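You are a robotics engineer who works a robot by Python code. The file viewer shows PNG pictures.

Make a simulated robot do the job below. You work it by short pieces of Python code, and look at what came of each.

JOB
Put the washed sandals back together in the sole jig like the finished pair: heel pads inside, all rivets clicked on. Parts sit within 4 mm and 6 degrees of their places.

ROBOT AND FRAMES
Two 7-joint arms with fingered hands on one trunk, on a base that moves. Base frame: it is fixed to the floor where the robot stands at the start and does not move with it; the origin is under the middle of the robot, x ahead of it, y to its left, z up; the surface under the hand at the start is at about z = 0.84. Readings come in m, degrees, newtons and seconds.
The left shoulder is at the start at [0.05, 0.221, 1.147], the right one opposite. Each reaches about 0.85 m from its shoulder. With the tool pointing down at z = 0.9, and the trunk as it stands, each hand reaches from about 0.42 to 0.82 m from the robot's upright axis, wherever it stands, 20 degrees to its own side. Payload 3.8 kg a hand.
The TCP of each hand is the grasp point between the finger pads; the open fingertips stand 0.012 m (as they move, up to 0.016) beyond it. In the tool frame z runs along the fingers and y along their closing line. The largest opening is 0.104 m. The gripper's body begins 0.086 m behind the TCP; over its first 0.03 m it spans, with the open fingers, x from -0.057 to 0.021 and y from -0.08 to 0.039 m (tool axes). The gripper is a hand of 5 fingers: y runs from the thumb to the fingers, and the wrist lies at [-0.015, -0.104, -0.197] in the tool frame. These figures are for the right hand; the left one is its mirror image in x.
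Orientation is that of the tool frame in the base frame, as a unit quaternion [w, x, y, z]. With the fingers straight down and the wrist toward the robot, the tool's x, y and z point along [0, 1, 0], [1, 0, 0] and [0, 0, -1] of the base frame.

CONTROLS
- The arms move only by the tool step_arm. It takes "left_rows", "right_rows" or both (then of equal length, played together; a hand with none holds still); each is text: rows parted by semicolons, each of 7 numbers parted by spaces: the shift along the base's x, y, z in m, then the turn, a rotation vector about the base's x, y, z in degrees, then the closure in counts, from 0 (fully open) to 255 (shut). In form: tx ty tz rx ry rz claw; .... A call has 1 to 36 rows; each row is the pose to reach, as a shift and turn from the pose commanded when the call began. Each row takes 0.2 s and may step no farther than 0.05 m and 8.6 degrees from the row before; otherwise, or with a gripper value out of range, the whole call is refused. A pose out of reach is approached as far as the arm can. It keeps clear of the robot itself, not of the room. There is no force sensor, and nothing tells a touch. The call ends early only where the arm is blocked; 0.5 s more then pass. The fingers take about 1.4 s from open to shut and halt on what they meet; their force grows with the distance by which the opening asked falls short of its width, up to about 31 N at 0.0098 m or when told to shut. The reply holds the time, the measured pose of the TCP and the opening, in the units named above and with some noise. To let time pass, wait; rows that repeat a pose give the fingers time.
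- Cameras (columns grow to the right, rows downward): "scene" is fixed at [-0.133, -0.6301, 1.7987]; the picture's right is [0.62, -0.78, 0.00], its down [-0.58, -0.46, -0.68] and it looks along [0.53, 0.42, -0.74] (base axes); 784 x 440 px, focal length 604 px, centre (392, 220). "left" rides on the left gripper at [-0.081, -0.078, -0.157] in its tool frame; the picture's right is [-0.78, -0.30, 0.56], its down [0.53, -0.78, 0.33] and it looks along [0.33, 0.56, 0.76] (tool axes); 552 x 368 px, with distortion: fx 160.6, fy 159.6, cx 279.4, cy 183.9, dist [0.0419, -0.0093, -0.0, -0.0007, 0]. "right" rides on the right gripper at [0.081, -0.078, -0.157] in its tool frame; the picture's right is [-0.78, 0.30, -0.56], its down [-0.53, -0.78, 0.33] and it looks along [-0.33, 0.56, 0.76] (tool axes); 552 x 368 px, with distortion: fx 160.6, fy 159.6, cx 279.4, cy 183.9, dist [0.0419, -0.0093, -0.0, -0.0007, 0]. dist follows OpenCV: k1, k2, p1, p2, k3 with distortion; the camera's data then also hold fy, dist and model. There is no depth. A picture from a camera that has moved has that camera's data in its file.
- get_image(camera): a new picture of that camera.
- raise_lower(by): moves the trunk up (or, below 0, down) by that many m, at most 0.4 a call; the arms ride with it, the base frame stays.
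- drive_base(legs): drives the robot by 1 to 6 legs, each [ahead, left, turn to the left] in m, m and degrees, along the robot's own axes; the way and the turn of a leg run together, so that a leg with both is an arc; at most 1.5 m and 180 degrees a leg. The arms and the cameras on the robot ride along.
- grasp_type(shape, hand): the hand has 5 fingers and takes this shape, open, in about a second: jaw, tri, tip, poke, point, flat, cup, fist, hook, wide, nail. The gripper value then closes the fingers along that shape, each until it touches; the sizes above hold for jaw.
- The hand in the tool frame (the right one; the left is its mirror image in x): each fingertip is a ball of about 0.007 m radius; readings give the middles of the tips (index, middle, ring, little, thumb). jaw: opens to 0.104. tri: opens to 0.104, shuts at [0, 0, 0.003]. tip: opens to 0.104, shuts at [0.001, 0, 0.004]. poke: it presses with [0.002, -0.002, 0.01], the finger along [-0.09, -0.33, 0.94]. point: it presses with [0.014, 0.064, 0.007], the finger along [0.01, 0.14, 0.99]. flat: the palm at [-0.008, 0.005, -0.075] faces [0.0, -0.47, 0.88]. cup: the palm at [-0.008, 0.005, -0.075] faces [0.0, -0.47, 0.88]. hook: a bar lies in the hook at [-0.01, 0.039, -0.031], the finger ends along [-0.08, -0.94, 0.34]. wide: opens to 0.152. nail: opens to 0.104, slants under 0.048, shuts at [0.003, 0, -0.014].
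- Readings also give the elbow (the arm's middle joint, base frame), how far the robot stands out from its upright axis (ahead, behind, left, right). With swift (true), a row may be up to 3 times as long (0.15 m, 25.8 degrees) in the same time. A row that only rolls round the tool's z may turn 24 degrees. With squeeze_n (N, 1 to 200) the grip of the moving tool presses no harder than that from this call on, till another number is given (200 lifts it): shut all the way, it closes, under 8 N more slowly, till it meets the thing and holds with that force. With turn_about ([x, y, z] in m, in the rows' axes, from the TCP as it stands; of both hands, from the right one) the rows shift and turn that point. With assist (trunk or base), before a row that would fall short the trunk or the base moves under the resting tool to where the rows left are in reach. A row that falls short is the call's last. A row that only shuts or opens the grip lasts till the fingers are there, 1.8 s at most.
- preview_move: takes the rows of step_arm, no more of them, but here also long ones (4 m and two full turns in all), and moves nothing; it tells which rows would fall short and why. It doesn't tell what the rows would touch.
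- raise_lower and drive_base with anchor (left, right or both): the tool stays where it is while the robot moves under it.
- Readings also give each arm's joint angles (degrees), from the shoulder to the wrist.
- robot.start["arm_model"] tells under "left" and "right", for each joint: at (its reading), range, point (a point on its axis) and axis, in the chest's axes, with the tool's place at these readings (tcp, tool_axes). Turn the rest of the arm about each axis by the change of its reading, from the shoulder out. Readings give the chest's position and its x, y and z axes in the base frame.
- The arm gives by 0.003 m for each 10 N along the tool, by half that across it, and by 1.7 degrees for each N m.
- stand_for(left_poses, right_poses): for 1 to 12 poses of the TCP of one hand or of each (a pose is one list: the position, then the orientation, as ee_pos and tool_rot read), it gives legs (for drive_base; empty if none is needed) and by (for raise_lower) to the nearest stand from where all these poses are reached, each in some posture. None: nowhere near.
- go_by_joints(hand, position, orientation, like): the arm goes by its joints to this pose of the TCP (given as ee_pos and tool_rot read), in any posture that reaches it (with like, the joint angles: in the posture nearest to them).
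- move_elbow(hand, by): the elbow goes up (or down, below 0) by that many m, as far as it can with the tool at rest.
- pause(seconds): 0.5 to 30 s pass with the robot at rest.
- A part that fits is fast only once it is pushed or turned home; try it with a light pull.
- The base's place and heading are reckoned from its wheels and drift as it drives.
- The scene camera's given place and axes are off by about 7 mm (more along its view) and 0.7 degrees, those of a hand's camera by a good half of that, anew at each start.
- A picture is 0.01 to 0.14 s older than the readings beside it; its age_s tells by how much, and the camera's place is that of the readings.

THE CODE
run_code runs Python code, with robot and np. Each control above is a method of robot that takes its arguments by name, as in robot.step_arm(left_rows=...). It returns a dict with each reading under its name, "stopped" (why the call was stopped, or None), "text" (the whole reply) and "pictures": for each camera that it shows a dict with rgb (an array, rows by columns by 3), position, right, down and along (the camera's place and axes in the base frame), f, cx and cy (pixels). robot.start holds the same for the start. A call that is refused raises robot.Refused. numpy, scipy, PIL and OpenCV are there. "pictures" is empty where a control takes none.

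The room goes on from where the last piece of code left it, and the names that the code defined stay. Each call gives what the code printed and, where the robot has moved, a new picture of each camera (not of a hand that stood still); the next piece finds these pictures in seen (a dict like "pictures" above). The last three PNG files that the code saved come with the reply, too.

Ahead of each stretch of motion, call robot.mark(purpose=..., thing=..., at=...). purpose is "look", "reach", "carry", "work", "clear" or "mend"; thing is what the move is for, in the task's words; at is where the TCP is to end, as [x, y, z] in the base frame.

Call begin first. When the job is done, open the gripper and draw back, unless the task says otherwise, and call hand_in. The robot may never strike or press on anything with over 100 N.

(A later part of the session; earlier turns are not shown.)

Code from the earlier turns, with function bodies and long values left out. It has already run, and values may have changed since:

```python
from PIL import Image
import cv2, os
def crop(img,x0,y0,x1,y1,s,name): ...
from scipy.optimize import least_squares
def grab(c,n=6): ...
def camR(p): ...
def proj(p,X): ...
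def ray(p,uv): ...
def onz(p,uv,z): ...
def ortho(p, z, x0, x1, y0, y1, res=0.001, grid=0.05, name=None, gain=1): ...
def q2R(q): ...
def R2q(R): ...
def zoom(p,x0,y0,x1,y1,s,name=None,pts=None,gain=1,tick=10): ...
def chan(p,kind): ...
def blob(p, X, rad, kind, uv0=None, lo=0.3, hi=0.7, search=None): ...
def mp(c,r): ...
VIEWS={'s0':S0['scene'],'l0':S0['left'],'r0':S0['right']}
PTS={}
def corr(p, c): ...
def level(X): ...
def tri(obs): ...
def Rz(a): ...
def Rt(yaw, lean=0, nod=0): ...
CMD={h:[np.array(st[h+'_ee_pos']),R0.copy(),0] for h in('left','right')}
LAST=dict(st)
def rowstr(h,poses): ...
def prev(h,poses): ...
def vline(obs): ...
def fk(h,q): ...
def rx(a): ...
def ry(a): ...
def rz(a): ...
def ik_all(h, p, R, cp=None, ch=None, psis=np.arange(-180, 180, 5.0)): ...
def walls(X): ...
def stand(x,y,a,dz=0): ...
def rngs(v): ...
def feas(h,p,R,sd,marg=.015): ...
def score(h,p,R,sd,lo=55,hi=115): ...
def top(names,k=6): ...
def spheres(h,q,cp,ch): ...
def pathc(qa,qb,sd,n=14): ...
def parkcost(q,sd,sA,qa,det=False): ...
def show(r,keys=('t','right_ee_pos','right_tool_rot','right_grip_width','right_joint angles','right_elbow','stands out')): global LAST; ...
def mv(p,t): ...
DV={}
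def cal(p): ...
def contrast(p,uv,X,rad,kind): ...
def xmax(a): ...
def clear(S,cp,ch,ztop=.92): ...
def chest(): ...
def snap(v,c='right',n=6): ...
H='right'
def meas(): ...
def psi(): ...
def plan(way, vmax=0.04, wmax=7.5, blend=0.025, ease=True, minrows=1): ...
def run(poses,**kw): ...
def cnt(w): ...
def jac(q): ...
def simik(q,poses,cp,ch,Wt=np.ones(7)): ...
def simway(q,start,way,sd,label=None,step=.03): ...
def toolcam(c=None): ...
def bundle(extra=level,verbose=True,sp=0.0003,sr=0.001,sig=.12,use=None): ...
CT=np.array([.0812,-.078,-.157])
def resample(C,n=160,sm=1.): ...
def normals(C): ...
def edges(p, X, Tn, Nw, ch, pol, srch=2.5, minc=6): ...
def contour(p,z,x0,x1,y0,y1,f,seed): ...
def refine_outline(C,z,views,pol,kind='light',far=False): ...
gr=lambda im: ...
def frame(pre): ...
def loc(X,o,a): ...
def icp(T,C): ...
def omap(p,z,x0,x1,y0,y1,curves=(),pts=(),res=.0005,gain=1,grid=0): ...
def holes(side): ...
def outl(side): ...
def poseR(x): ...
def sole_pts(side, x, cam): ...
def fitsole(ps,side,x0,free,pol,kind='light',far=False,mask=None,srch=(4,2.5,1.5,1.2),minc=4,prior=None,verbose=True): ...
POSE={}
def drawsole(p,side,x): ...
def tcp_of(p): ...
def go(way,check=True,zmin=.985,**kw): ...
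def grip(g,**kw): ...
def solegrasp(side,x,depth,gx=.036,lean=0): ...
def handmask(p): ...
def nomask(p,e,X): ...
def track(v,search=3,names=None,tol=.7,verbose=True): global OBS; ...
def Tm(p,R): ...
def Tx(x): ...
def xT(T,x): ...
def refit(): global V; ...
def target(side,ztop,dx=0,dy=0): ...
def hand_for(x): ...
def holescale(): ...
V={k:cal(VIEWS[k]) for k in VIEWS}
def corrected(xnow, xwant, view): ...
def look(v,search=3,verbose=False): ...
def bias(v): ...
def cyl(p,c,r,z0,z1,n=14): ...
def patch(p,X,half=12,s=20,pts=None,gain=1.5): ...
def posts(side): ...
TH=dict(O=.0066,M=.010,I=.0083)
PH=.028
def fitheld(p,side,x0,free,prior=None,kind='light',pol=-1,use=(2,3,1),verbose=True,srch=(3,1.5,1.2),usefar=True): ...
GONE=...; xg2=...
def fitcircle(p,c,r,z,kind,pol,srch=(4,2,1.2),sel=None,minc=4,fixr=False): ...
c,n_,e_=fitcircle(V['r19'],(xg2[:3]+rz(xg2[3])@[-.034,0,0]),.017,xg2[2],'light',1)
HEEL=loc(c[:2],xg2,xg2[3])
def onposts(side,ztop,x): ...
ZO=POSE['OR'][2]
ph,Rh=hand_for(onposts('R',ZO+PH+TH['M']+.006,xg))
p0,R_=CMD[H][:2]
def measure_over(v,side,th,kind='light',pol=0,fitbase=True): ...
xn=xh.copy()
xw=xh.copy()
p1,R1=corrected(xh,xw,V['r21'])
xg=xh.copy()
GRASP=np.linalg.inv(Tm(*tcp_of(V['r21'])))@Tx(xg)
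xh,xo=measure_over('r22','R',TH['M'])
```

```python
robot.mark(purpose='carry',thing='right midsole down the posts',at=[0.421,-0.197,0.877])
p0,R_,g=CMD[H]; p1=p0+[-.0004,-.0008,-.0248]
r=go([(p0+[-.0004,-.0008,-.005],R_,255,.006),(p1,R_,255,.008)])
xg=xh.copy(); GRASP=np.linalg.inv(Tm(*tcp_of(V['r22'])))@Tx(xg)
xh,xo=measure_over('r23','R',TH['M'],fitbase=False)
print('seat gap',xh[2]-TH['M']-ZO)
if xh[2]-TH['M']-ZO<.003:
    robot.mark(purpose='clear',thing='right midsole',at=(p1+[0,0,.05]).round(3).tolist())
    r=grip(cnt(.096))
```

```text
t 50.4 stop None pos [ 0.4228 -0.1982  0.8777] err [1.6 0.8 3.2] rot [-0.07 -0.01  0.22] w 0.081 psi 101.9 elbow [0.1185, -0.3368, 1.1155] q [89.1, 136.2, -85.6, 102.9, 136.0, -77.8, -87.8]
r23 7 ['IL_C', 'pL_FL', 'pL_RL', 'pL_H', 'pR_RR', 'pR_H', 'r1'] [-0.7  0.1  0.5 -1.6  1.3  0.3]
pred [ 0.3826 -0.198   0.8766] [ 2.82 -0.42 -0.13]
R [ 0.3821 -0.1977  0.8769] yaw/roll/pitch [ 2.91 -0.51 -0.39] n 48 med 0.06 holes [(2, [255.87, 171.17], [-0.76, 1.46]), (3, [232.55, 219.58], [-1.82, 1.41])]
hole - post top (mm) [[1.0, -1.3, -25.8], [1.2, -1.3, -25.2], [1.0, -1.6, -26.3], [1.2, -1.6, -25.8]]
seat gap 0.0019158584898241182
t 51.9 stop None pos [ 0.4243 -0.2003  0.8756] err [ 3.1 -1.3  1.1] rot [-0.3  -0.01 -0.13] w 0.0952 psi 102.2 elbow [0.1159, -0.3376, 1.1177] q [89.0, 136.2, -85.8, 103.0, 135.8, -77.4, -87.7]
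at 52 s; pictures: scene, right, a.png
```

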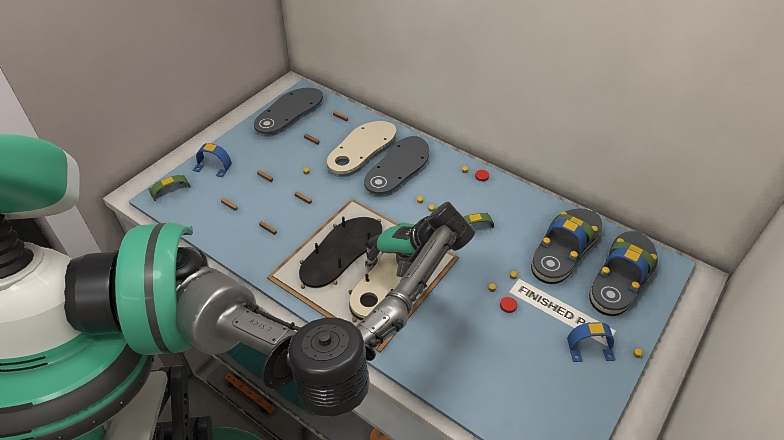

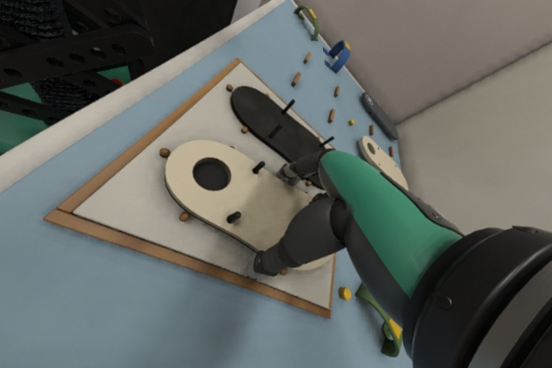

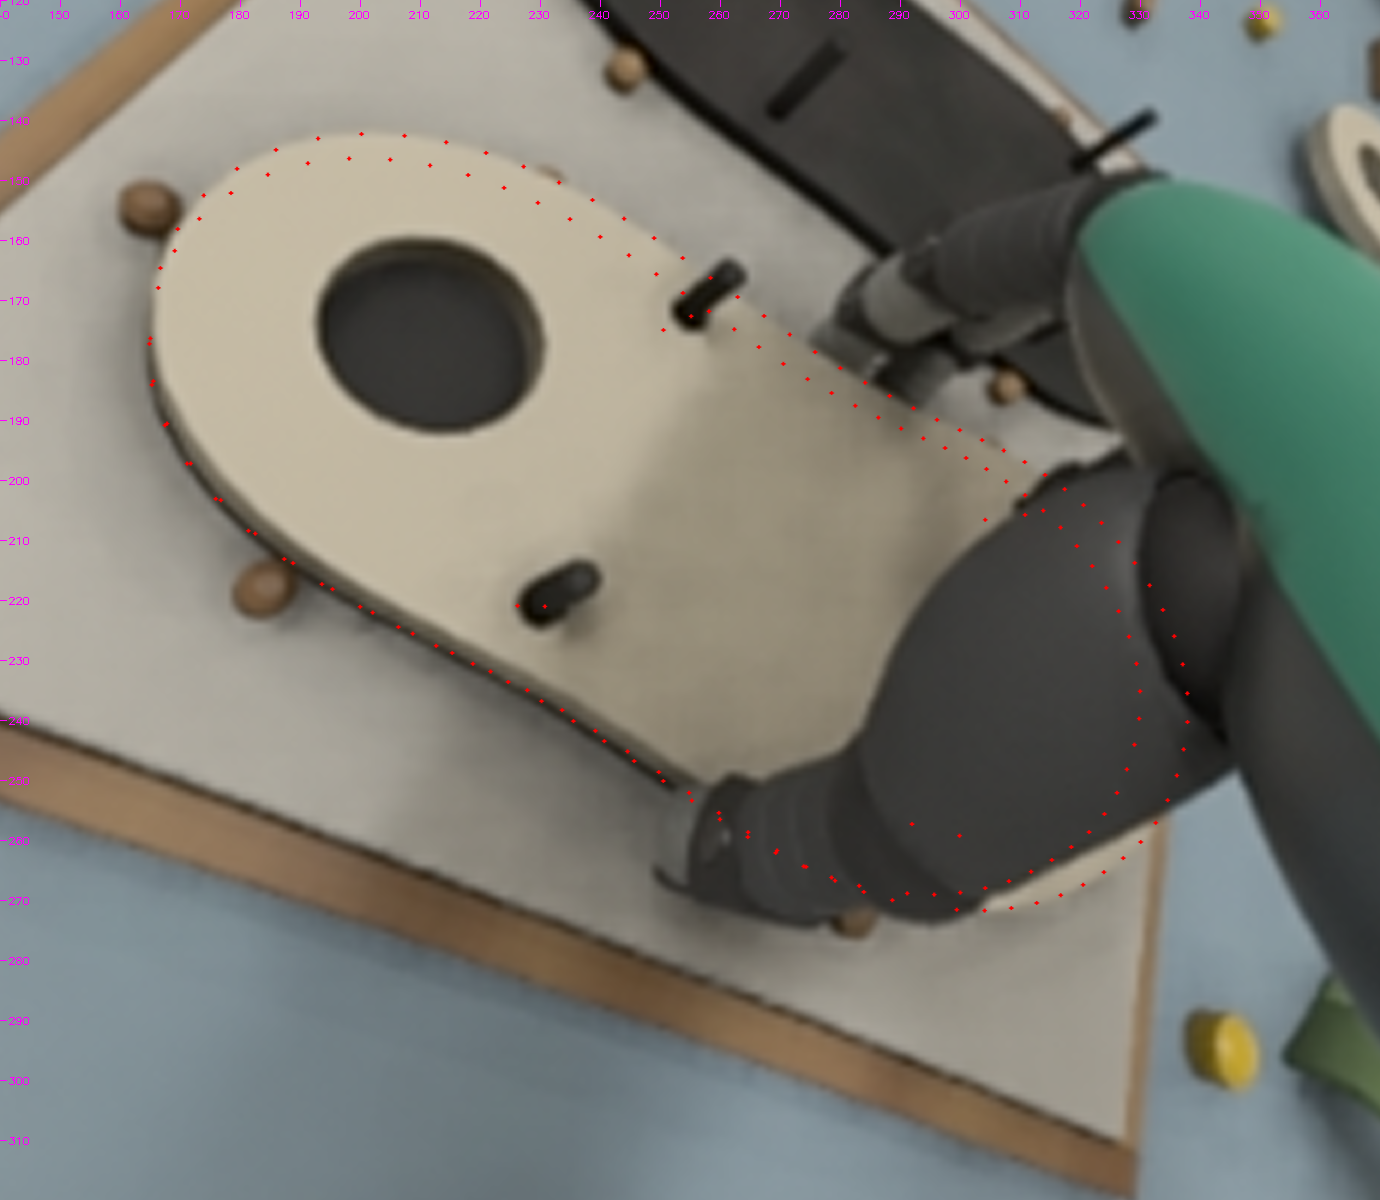

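```python
print(LAST['text'])
cp,ch=chest()
for q in([87.7,136.9,-80.0,103.0,137.4,-81.6,-85.2],[88.1,137.1,-81.4,103.8,136.9,-80.1,-85.6],[88.2,137.0,-81.6,103.5,136.9,-80.2,-85.8],[89.1,136.2,-85.6,102.9,136.0,-77.8,-87.8],[89.0,136.2,-85.8,103.0,135.8,-77.4,-87.7]):
    p,R,_,_=fk(H,q); print((cp+ch@p).round(4))
look('r24',verbose=True); print(tcp_of(V['r24'])[0].round(4),CMD[H][0].round(4))
for k in('r20','r21','r22','r23','r24'): print(k,tcp_of(V[k])[0].round(4),VIEWS[k]['tcp'],(VIEWS[k]['position']-VIEWS[k]['rot']@CT).round(4))
LOG=[]
_run=run
def run(poses,**kw):
    r=_run(poses,**kw); LOG.append((poses,{k:v for k,v in r.items() if k not in('pictures','text')})); return r
```

```text
t: 51.9
left_ee_pos: [-0.3125, 0.2512, 0.6022]
left_tool_rot: [-0.27, -0.104, 0.891, -0.351]
left_grip_width: 0.1037
left_shape: jaw
left_fingertips: [[-0.0062, 0.0583, 0.0026], [0.0114, 0.0592, 0.0031], [0.028, 0.0605, 0.0006], [0.0427, 0.0564, -0.0189], [0.0002, -0.0594, 0.0014]]
left_joint angles: [-52.5, 15.2, 0.1, 137.5, -6.4, -102.3, 59.0]
left_elbow: [-0.4533, 0.14, 0.927]
right_ee_pos: [0.4243, -0.2003, 0.8756]
right_tool_rot: [0.004, -0.02, 1.0, -0.005]
right_grip_width: 0.0952
right_shape: tri
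right_fingertips: [[0.0083, 0.0547, 0.0033], [-0.0086, 0.0542, 0.0039], [-0.0259, -0.0062, -0.0574], [-0.0356, -0.0081, -0.062], [0.0002, -0.0557, 0.0032]]
right_joint angles: [89.0, 136.2, -85.8, 103.0, 135.8, -77.4, -87.7]
right_elbow: [0.1159, -0.3376, 1.1177]
right joints allow a turn about the tool's z of: [30.0, -110.0]
trunk travel left (down, up): [-0.154, 0.302]
robot x, y, heading: [-0.1215, 0.0466, 45.3]
stands out: [0.29, 0.354, 0.358, 0.711]
chest position: [-0.0965, 0.0769, 1.0759]
chest axes: [[0.6852, 0.6884, -0.2378], [-0.7087, 0.7055, 0.0001], [0.1678, 0.1685, 0.9713]]
[ 0.4208 -0.1976  0.9112]
[ 0.4204 -0.1962  0.9027]
[ 0.4208 -0.1973  0.9018]
[ 0.423  -0.2002  0.878 ]
[ 0.4233 -0.2005  0.8762]
r24 6 ['IL_C', 'pL_FL', 'pL_RL', 'pR_RR', 'r1', 'r5'] [-0.1 -0.9  0.3 -2.8  2.   0.3]
[ 0.4231 -0.1994  0.8752] [ 0.4212 -0.199   0.8745]
r20 [ 0.4207 -0.1966  0.9101] [ 0.4215 -0.1963  0.9103] [ 0.4209 -0.1975  0.9095]
r21 [ 0.4206 -0.1956  0.9015] [ 0.4209 -0.1951  0.9014] [ 0.4209 -0.1946  0.9015]
r22 [ 0.4212 -0.1961  0.9004] [ 0.4218 -0.1967  0.901 ] [ 0.4207 -0.196   0.8995]
r23 [ 0.422  -0.1984  0.8777] [ 0.4228 -0.1982  0.8777] [ 0.4216 -0.198   0.8784]
r24 [ 0.4231 -0.1994  0.8752] [ 0.4243 -0.2003  0.8756] [ 0.4227 -0.2002  0.8748]
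at 52 s; pictures: none, as the robot has not moved
```

```python
def sameview(v,old):
    snap(v); V[v]=dict(V[old],rgb=VIEWS[v]['rgb'],f32=VIEWS[v]['f32'],tips=VIEWS[v]['tips']); DV[v]=DV[old]; return V[v]
pg,Rg=solegrasp('L',POSE['ML'],.002,gx=.039,lean=4); print(pg)
robot.mark(purpose='reach',thing='left midsole',at=pg.round(3).tolist())
p0,R_,g=CMD[H]; B0=np.array([.0006,0,.0007])
r=go([(p0+[0,0,.05],R_,g,.03),(pg+[-.015,-.015,.06],Rg,g),(pg+[0,0,.03],Rg,g,.03),(pg-B0,Rg,g,.02)])
look('r25',verbose=True); V['s25']=cal(snap('s25','scene'))
xg=fitheld(V['r25'],'L',POSE['ML'],[0,1,2,3]); t=tcp_of(V['r25'])[0]; print('tcp-top',(t-xg[:3]).round(4),(t-pg).round(4))
POSE['OL']=fitsole([V['s25']],'L',POSE['OL'],[0,1,3],1,srch=(1.5,1.2))
if -.002<t[2]-xg[2]<.0035:
    GONE|={'ML_FL','ML_FR','ML_RL','ML_RR'}
    r=grip(255,squeeze_n=15); print(r['right_fingertips'])
    sameview('r26','r25'); xg2=fitheld(V['r26'],'L',xg,[0,1,2,3,4,5])
    zoom(V['r26'],140,130,360,320,6,'a.png',gain=1.2,pts=drawsole(V['r26'],'L',xg2))
zoom(V['s25'],285,205,440,330,8,'b.png',gain=1.2)
```

```text
[0.67795798 0.10683547 0.87068294]
t 55.4 stop None pos [0.6787 0.1064 0.8708] err [ 1.3 -0.4  0.8] rot [-0.45  0.09  0.14] w 0.0952 psi 68.3 elbow [0.3772, -0.1005, 1.0385] q [88.3, 59.6, -56.3, 41.6, 102.5, -81.0, -71.2]
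r25 8 ['ML_RL', 'ML_RR', 'IR_FL', 'IR_RL', 'IL_FR', 'IL_RR', 'IL_C', 'r1'] [ 1.9  0.6 -0.8 -0.3  1.2  0.1]
L [0.6393 0.1028 0.8699] yaw/roll/pitch [2.99 0.   0.  ] n 64 med 0.09 holes [(2, [254.76, 174.88], [0.1, -0.08]), (3, [228.62, 225.39], [0.43, 0.02])]
tcp-top [0.0398 0.0044 0.0002] [ 0.0011  0.0003 -0.0006]
L [ 0.3751 -0.07    0.865 ] yaw/roll/pitch [ 2.42  0.   -0.  ] t,grow [6.3 0. ] n [130] med px 0.08 sd [0.1 0.1 1.3]
t 56.5 stop None pos [0.6787 0.1063 0.8709] err [ 1.3 -0.5  0.9] rot [-0.45  0.09  0.14] w 0.0832 psi 68.4 elbow [0.3772, -0.1005, 1.0385] q [88.2, 59.6, -56.3, 41.7, 102.5, -80.9, -71.2]
[[0.0085, 0.0481, 0.0043], [-0.0094, 0.0496, 0.0039], [-0.0255, -0.0076, -0.0574], [-0.0359, -0.0079, -0.0646], [0.0002, -0.048, 0.0031]]
L [0.6397 0.1065 0.8702] yaw/roll/pitch [ 2.78  0.37 -0.13] n 54 med 0.07 holes [(2, [256.86, 172.64], [0.05, -0.1]), (3, [231.61, 221.82], [-0.0, 0.0])]
at 57 s; pictures: scene, right, a.png, b.png
```

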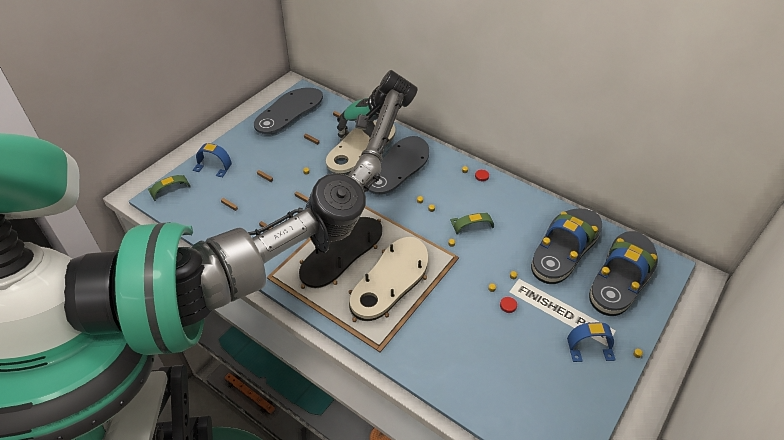

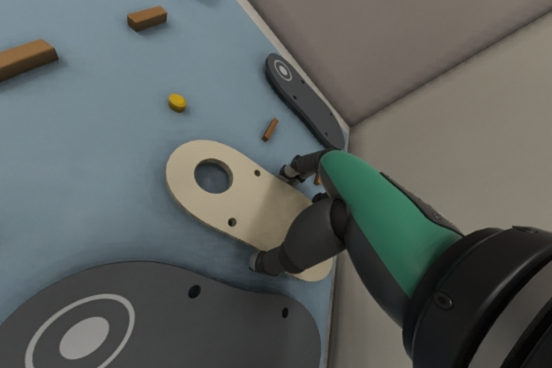

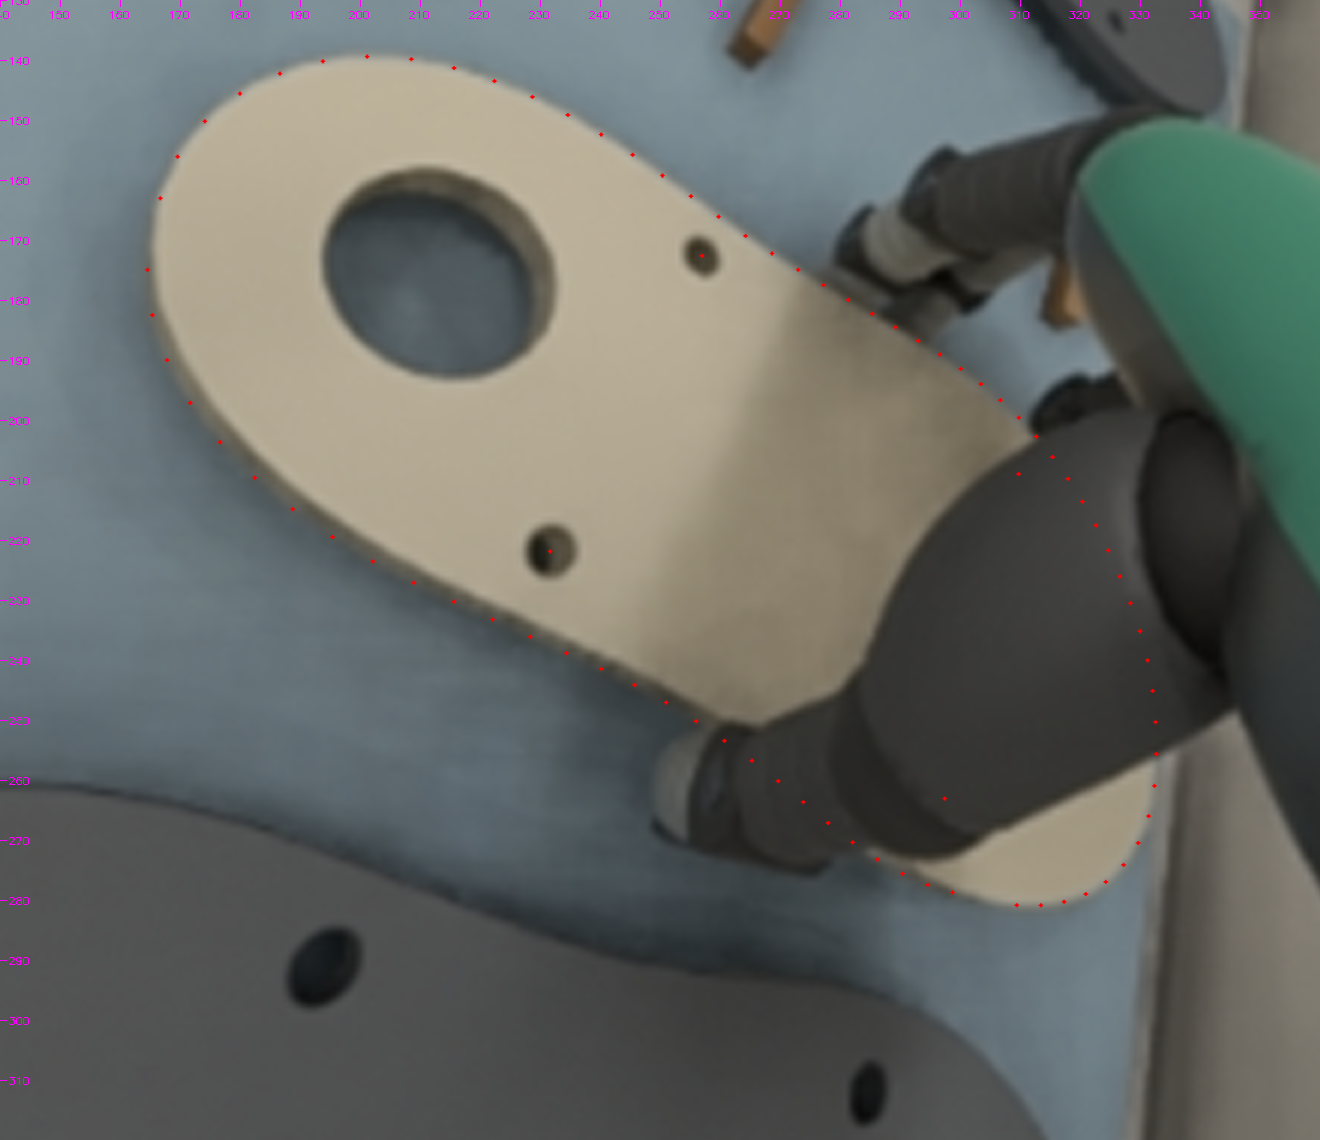

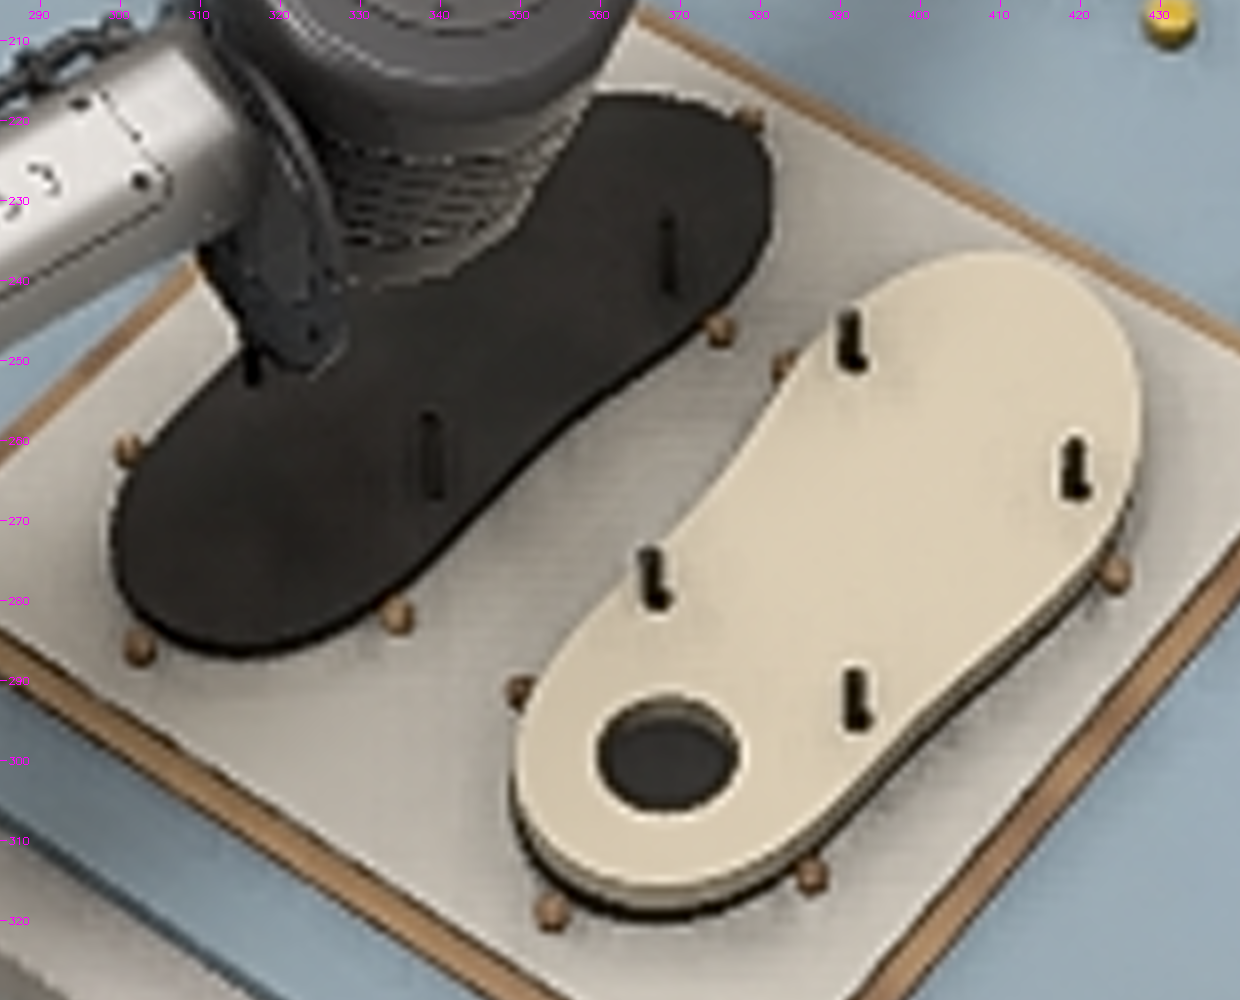

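```python
xg=xg2.copy(); xg[4:6]*=.3; GRASP=np.linalg.inv(Tm(*tcp_of(V['r26'])))@Tx(xg)
ph,Rh=hand_for(onposts('L',ZO+PH+TH['M']+.0035,xg)); print(ph)
robot.mark(purpose='carry',thing='left midsole onto the posts',at=(ph-[0,0,.0315]).round(3).tolist())
p0,R_=CMD[H][:2]
r=go([(p0+[0,0,.02],R_,255,.02),(p0+[-.015,-.01,.052],R_,255,.03),((*ph[:2],.926),Rh,255),(ph-[.0006,0,0],Rh,255,.012)])
xh,xo=measure_over('r27','L',TH['M'])
```

```text
[ 0.41445509 -0.06964525  0.90640071]
t 59.5 stop None pos [ 0.4173 -0.0692  0.907 ] err [3.4 0.4 0.6] rot [-0.21 -0.13  0.25] w 0.0824 psi 101.2 elbow [0.1353, -0.3323, 1.1338] q [84.6, 132.5, -75.0, 121.1, 132.9, -63.8, -68.4]
r27 9 ['IL_C', 'pL_FR', 'pL_RR', 'pL_H', 'pR_FL', 'pR_RL', 'r2', 'r3', 'r4'] [ 2.2 -0.1 -1.1  1.4 -0.2 -0.6]
pred [ 0.3762 -0.0691  0.9077] [ 2.78 -0.16 -0.12]
L [ 0.3765 -0.0683  0.9077] yaw/roll/pitch [2.34 0.01 0.04] n 49 med 0.07 holes [(2, [257.56, 172.39], [0.03, -0.05]), (3, [232.18, 221.06], [0.02, -0.01])]
L [ 0.3748 -0.0702  0.865 ] yaw/roll/pitch [ 2.31  0.   -0.  ] t,grow [6.3 0. ] n [49] med px 0.09 sd [0.1 0.  1.5]
hole - post top (mm) [[1.7, 1.9, 4.6], [1.8, 1.9, 4.6], [1.7, 1.9, 4.7], [1.8, 1.9, 4.7]]
at 60 s; pictures: scene, right, a.png
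```

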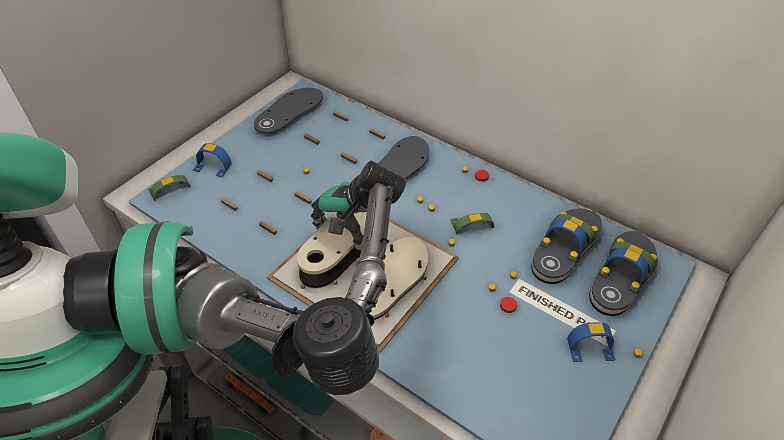

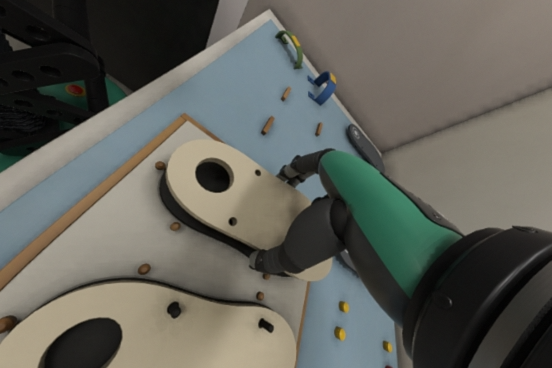

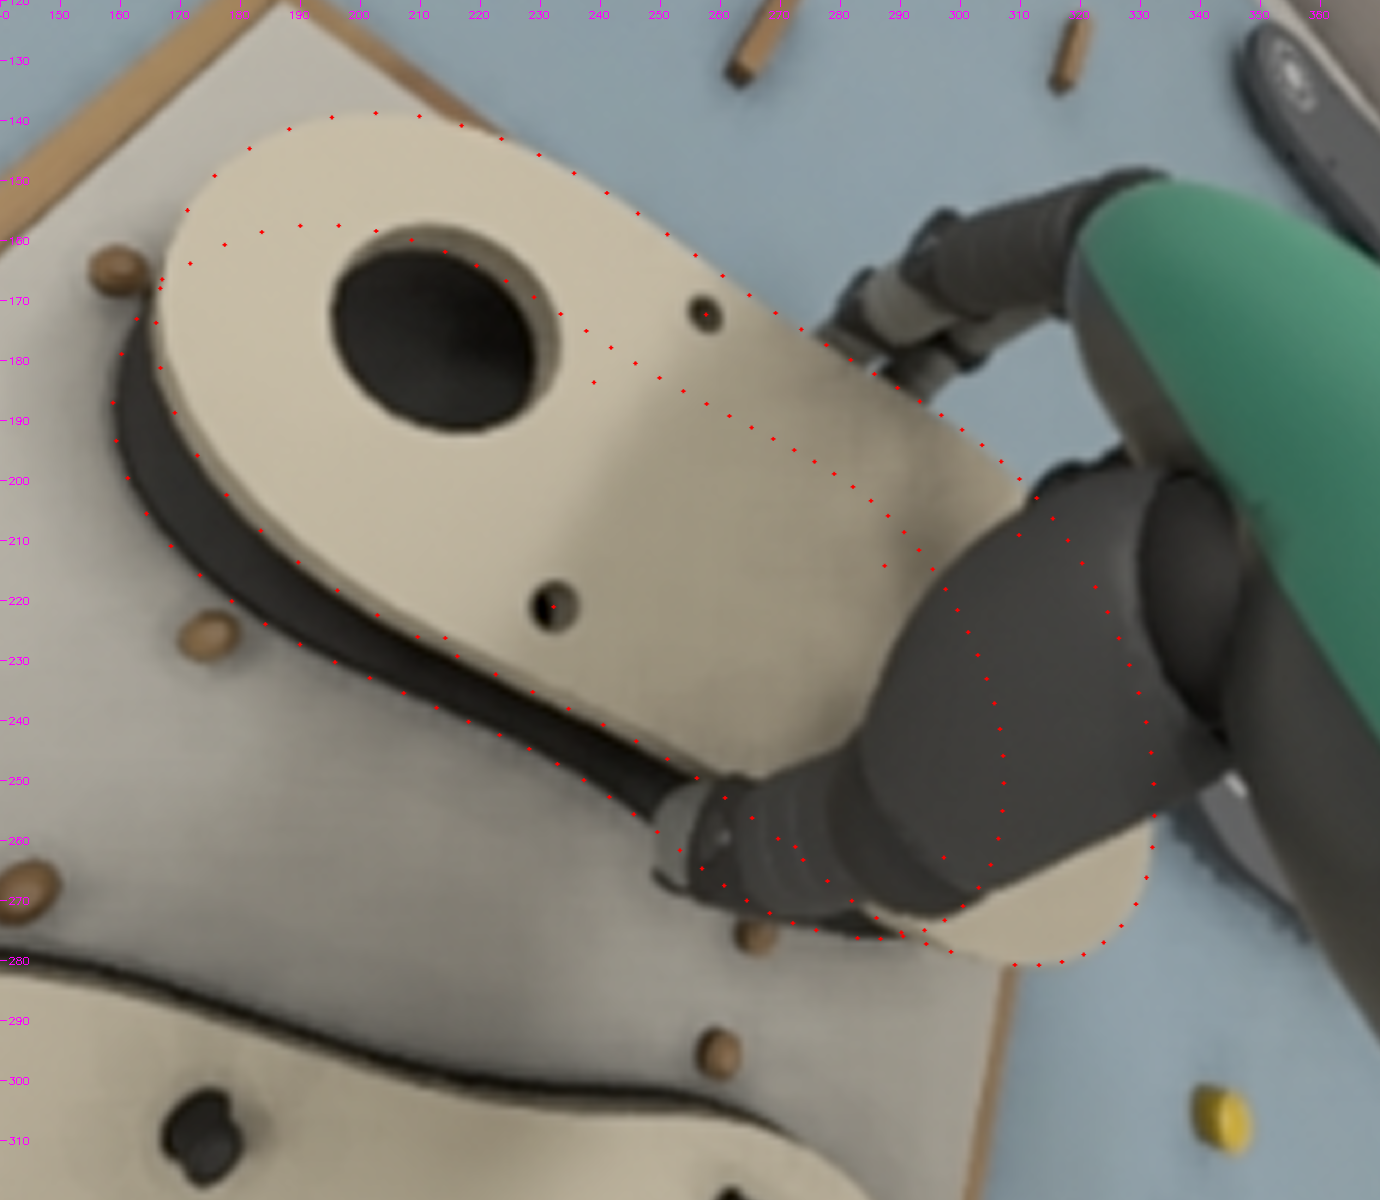

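```python
def herr(side,xh,xo,th):
    return np.c_[holes(side),np.full(4,-th)]@poseR(xh).T+xh[:3]-(np.c_[holes(side),np.full(4,PH)]@poseR(xo).T+xo[:3])
def thread(side,th,v,xh,xo,kind='light',pol=0,fitbase=True):
    global xg,GRASP
    for it in range(3):
        e=herr(side,xh,xo,th)
        if np.linalg.norm(e[:,:2],axis=1).max()<.0008 and e[:,2].mean()<.0035: break
        xw=xh.copy(); xw[[0,1,3]]=xo[[0,1,3]]; xw[4:6]*=.4; xw[2]=ZO+PH+th+.0018
        p1,R1=corrected(xh,xw,V[v]); run([(p1,R1,255)])
        xg=xh.copy(); GRASP=np.linalg.inv(Tm(*tcp_of(V[v])))@Tx(xg)
        xh,xo=measure_over(v,side,th,kind,pol,fitbase)
    e=herr(side,xh,xo,th); p0,R_,g=CMD[H]; d=np.r_[-e[:,:2].mean(0)*.7,0]
    run([(p0+d+[0,0,-e[:,2].mean()*.5-.002],R_,255),(p0+d+[0,0,-e[:,2].mean()-.005],R_,255)])
    xg=xh.copy(); GRASP=np.linalg.inv(Tm(*tcp_of(V[v])))@Tx(xg)
    return measure_over(v,side,th,kind,pol,fitbase)
xh,xo=thread('L',TH['M'],'r27',xh,xo)
```

```text
t 60.1 stop None pos [ 0.4134 -0.0706  0.9055] err [1.3 0.9 2. ] rot [-0.19 -0.11 -0.06] w 0.0824 psi 101.4 elbow [0.1319, -0.3379, 1.1341] q [84.7, 133.2, -75.6, 121.8, 132.8, -63.3, -68.4]
r27 8 ['IL_C', 'pL_RR', 'pL_H', 'pR_FL', 'pR_RL', 'r2', 'r3', 'r4'] [ 1.   0.1  0.9  3.7 -0.3 -8. ]
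pred [ 0.3737 -0.0696  0.9048] [ 2.25 -0.04 -0.04]
L [ 0.3737 -0.0696  0.9048] yaw/roll/pitch [ 2.31 -0.04 -0.06] n 48 med 0.07 holes [(2, [257.54, 172.4], [0.03, -0.07]), (3, [232.22, 221.09], [0.0, -0.0])]
L [ 0.3751 -0.0702  0.865 ] yaw/roll/pitch [ 2.38  0.   -0.  ] t,grow [6.3 0. ] n [41] med px 0.07 sd [0.2 0.  1.4]
hole - post top (mm) [[-1.3, 0.5, 2.0], [-1.4, 0.5, 2.0], [-1.4, 0.6, 1.9], [-1.4, 0.6, 1.9]]
t 60.5 stop None pos [ 0.415  -0.0705  0.904 ] err [1.5 1.6 0.6] rot [-0.21 -0.03 -0.25] w 0.0824 psi 101.5 elbow [0.1367, -0.3326, 1.1331] q [84.6, 133.0, -75.6, 121.4, 132.7, -63.3, -68.4]
r27 8 ['IL_C', 'pL_RR', 'pL_H', 'pR_FL', 'pR_RL', 'r2', 'r3', 'r4'] [-0.3 -0.2 -0.9  0.6  0.5 -1.3]
pred [ 0.375  -0.0698  0.9048] [ 1.9  -0.05  0.01]
L [ 0.375  -0.0698  0.9048] yaw/roll/pitch [ 1.9  -0.08  0.03] n 48 med 0.08 holes [(2, [257.55, 172.38], [0.04, -0.05]), (3, [232.25, 221.09], [0.0, -0.0])]
L [ 0.3749 -0.0702  0.865 ] yaw/roll/pitch [ 2.32  0.   -0.  ] t,grow [6.3 0. ] n [42] med px 0.07 sd [0.1 0.  1.6]
hole - post top (mm) [[0.4, -0.2, 1.8], [-0.1, -0.2, 1.9], [0.4, 0.5, 1.8], [-0.1, 0.4, 1.9]]
t 61.4 stop None pos [ 0.415  -0.0721  0.8974] err [1.6 0.1 0.9] rot [-0.21 -0.03 -0.25] w 0.0824 psi 102.0 elbow [0.1367, -0.3326, 1.1331] q [84.7, 133.0, -77.0, 121.5, 132.4, -62.4, -69.3]
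r27 8 ['IL_C', 'pL_RR', 'pL_H', 'pR_FL', 'pR_RL', 'r2', 'r3', 'r4'] [ 0.6 -0.4  0.6 -0.2  0.7 -0.9]
pred [ 0.3746 -0.0706  0.8977] [ 1.94 -0.02  0.04]
L [ 0.3746 -0.0708  0.8969] yaw/roll/pitch [ 2.23  0.04 -1.18] n 50 med 0.1 holes [(2, [257.06, 172.79], [0.02, -0.17]), (3, [231.95, 221.44], [0.0, 0.02])]
L [ 0.3751 -0.0702  0.865 ] yaw/roll/pitch [ 2.32  0.   -0.  ] t,grow [6.3 0. ] n [37] med px 0.08 sd [0.2 0.  1.7]
hole - post top (mm) [[-0.3, -0.7, -4.2], [-0.4, -0.7, -4.3], [-0.3, -0.6, -6.0], [-0.3, -0.6, -6.1]]
at 61 s; pictures: scene, right, a.png
```

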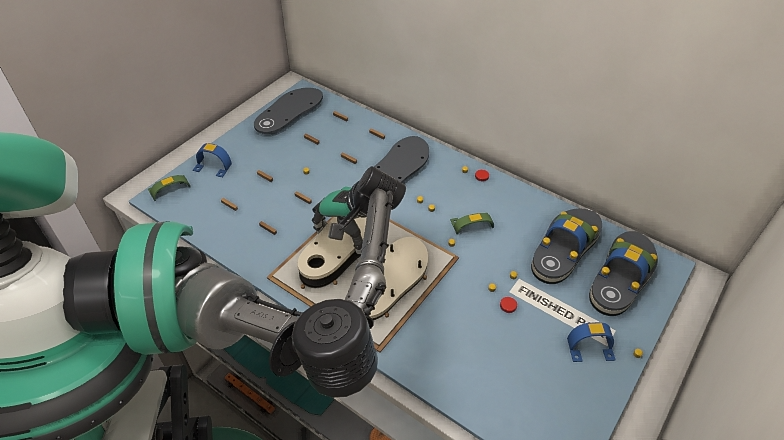

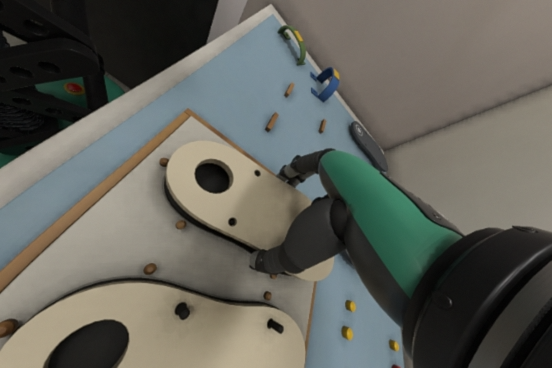

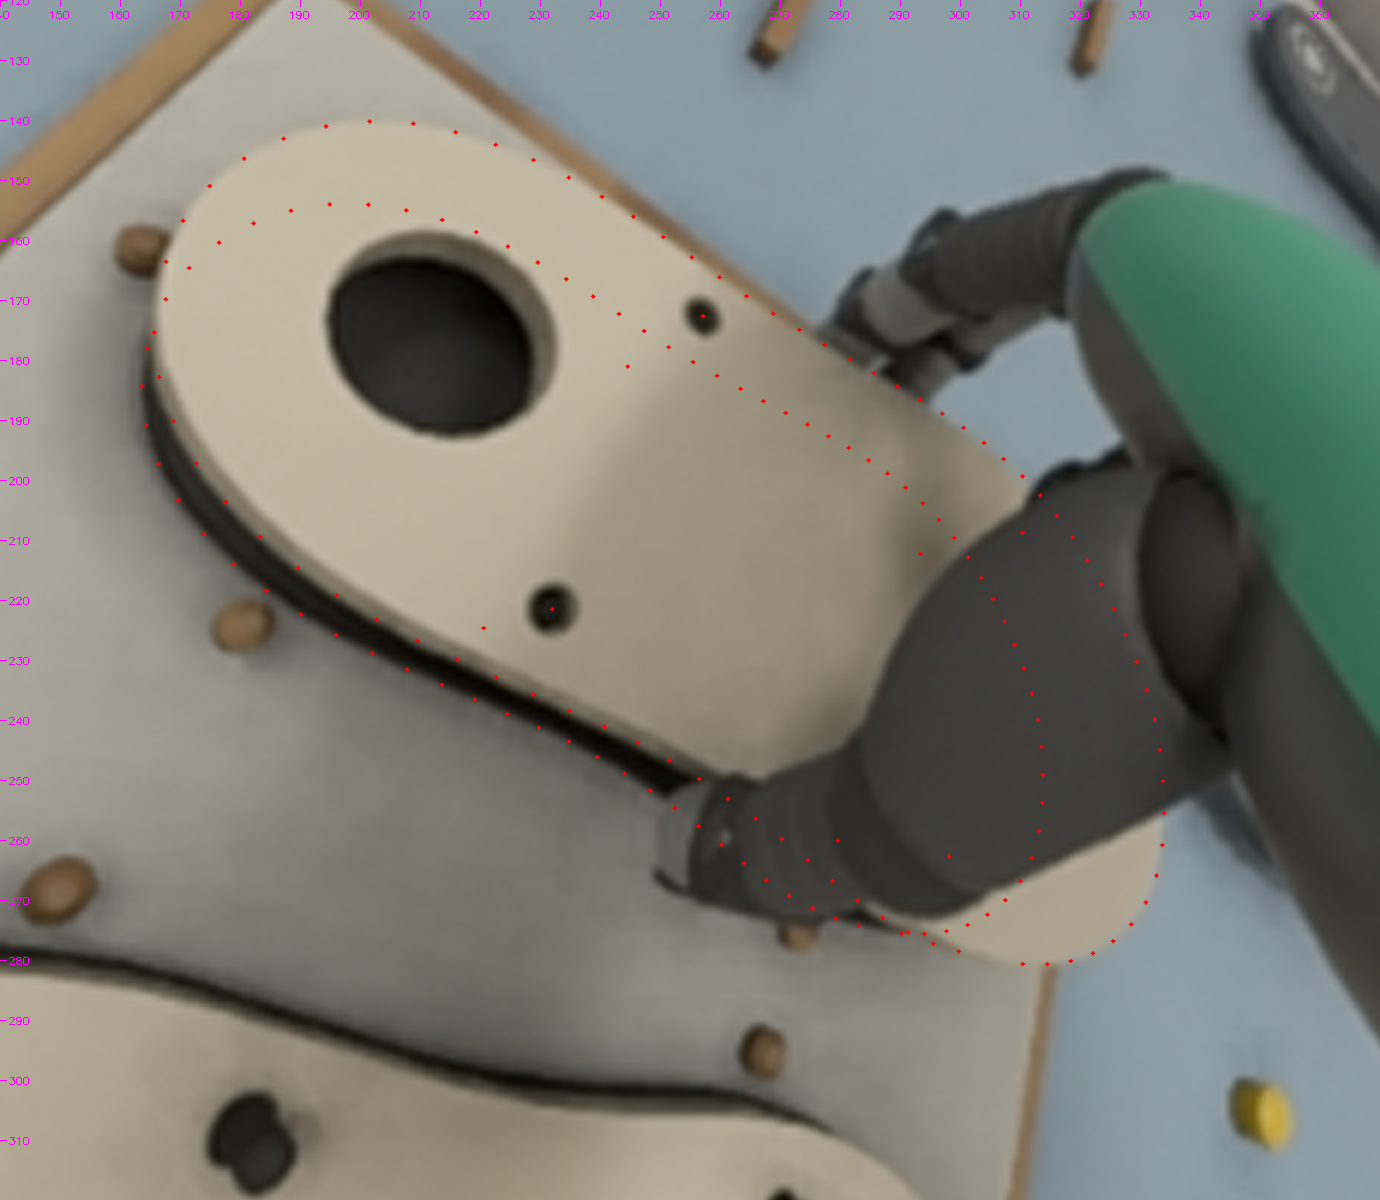

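```python
p0,R_,g=CMD[H]; p1=p0+[.0002,.0005,-.0228]
r=go([(p0+[.0002,.0005,-.005],R_,255,.006),(p1,R_,255,.008)])
p=look('r28'); xp=xT(Tm(*tcp_of(p))@GRASP,xg)
xh=fitheld(p,'L',xp,[0,1,2,3,4,5],prior=np.array([.001,.001,.001,.006,.01,.01]),pol=0,use=(),srch=(2.1,1.2))
print('seat gap',xh[2]-TH['M']-ZO)
if xh[2]-TH['M']-ZO<.003:
    robot.mark(purpose='clear',thing='left midsole',at=(p1+[0,0,.05]).round(3).tolist())
    r=grip(cnt(.096))
look('r29',verbose=True)
# pads and strap features from the views so far
for n in('pad1','pad2'):
    for v in('s25','r0'):
        if n=='pad1' or True:
            c,n_,e_=fitcircle(V[v],PTS[n],.016,.8605,'red',-1,sel=lambda X,N:((V[v]['position']-X)*N).sum(1)<0.05); print(n,v,c.round(4),n_,round(e_,2))
a=[patch(V[v],PTS[n],half=14,s=16,pts=cyl(V[v],PTS[n],.0155,.851,.8605)) for v,n in(('s25','pad2'),('s25','pad1'),('l0','pad1'))]
Image.fromarray(np.hstack(a)).save('b.png')
```

```text
t 62.8 stop None pos [ 0.414  -0.0712  0.876 ] err [0.4 0.5 2.3] rot [-0.21 -0.03 -0.25] w 0.0816 psi 103.5 elbow [0.139, -0.3352, 1.1303] q [84.5, 132.3, -80.6, 121.9, 131.2, -59.4, -70.8]
L [ 0.3749 -0.0706  0.8757] yaw/roll/pitch [ 2.2  -0.01 -0.44] n 50 med 0.07 holes []
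seat gap 0.0007191090162547153
t 64.3 stop None pos [ 0.414  -0.0713  0.8755] err [0.4 0.4 1.8] rot [-0.21 -0.03 -0.25] w 0.0952 psi 103.6 elbow [0.1376, -0.3342, 1.1316] q [84.4, 132.3, -80.6, 121.9, 131.1, -59.3, -70.7]
r29 7 ['IL_C', 'pL_RR', 'pL_H', 'pR_FL', 'pR_RL', 'r3', 'r4'] [-0.7 -0.  -1.   0.4  1.2 -0.5]
pad1 s25 [ 0.7801 -0.1683  0.0149] 25 0.03
pad1 r0 [ 0.7791 -0.1673  0.0135] 26 0.04
pad2 s25 [ 0.5153 -0.4005  0.0154] 26 0.06
pad2 r0 [ 0.5152 -0.3982  0.0143] 28 0.04
at 64 s; pictures: scene, right, b.png
```

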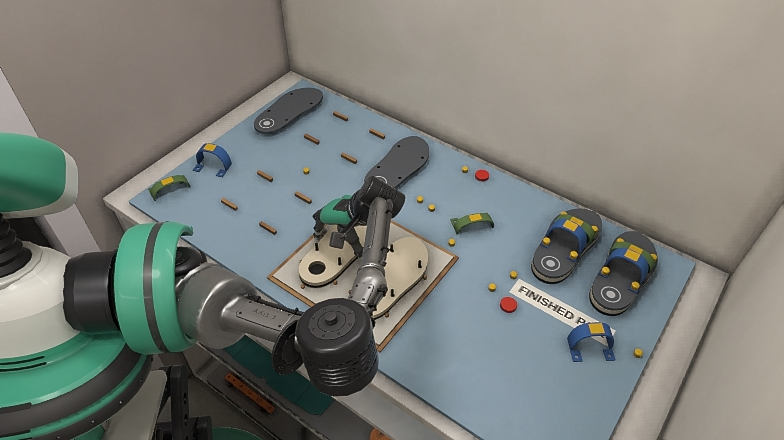

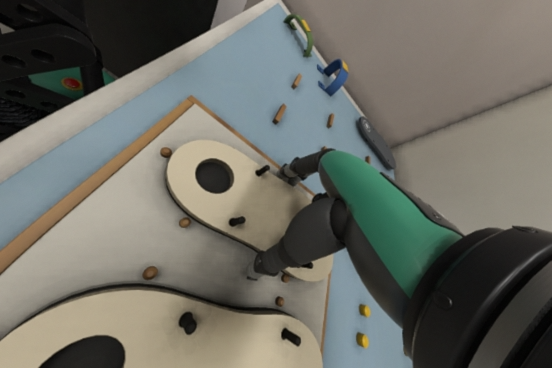

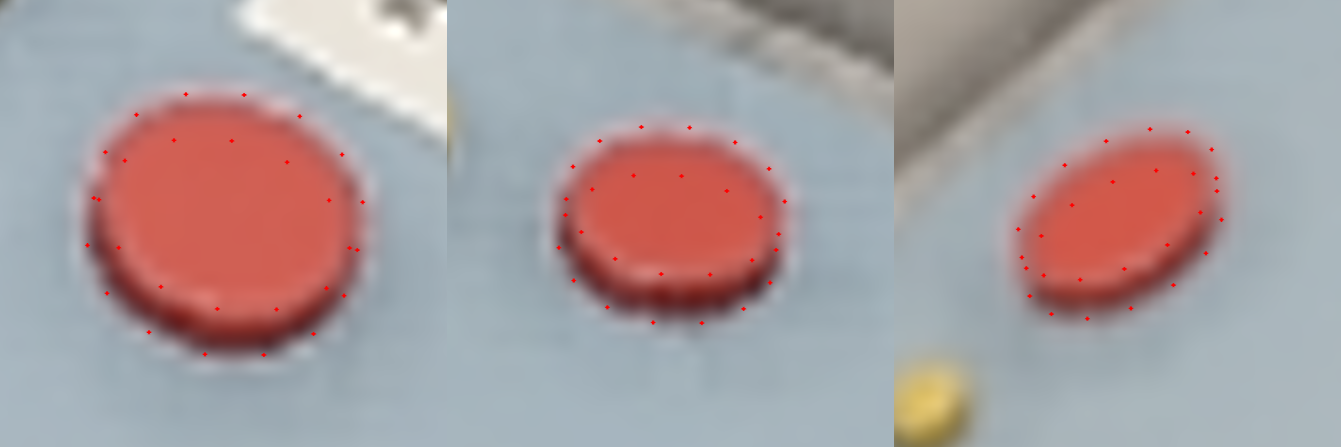

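```python
zoom(V['s25'],400,130,520,210,10,'a.png',gain=1.2)
zoom(V['r25'],290,60,400,368,3.5,'b.png',gain=1.5)
print('left corner',vline([(V['s0'],(281,2)),(V['s0'],(286,45)),(V['l1'],(260,1)),(V['l1'],(298,66))]))
print('right corner',vline([(V['s0'],(729.5,273)),(V['s0'],(783,200)),(V['r0'],(380,169)),(V['r0'],(550,102))]))
a=patch(V['s12'],np.array([.667,.225,.96]),half=40,s=8); b=patch(V['s25'],np.array([.678,.106,.92]),half=40,s=8); Image.fromarray(np.hstack([a,b])).save('c.png')
```

```text
49.65 49.73 31.77 30.93 left corner [0.81132325 0.48189666]
-4.23 -4.4 -43.1 -42.81 right corner [ 0.87395503 -0.70331403]
at 64 s; pictures: a.png, b.png, c.png
```

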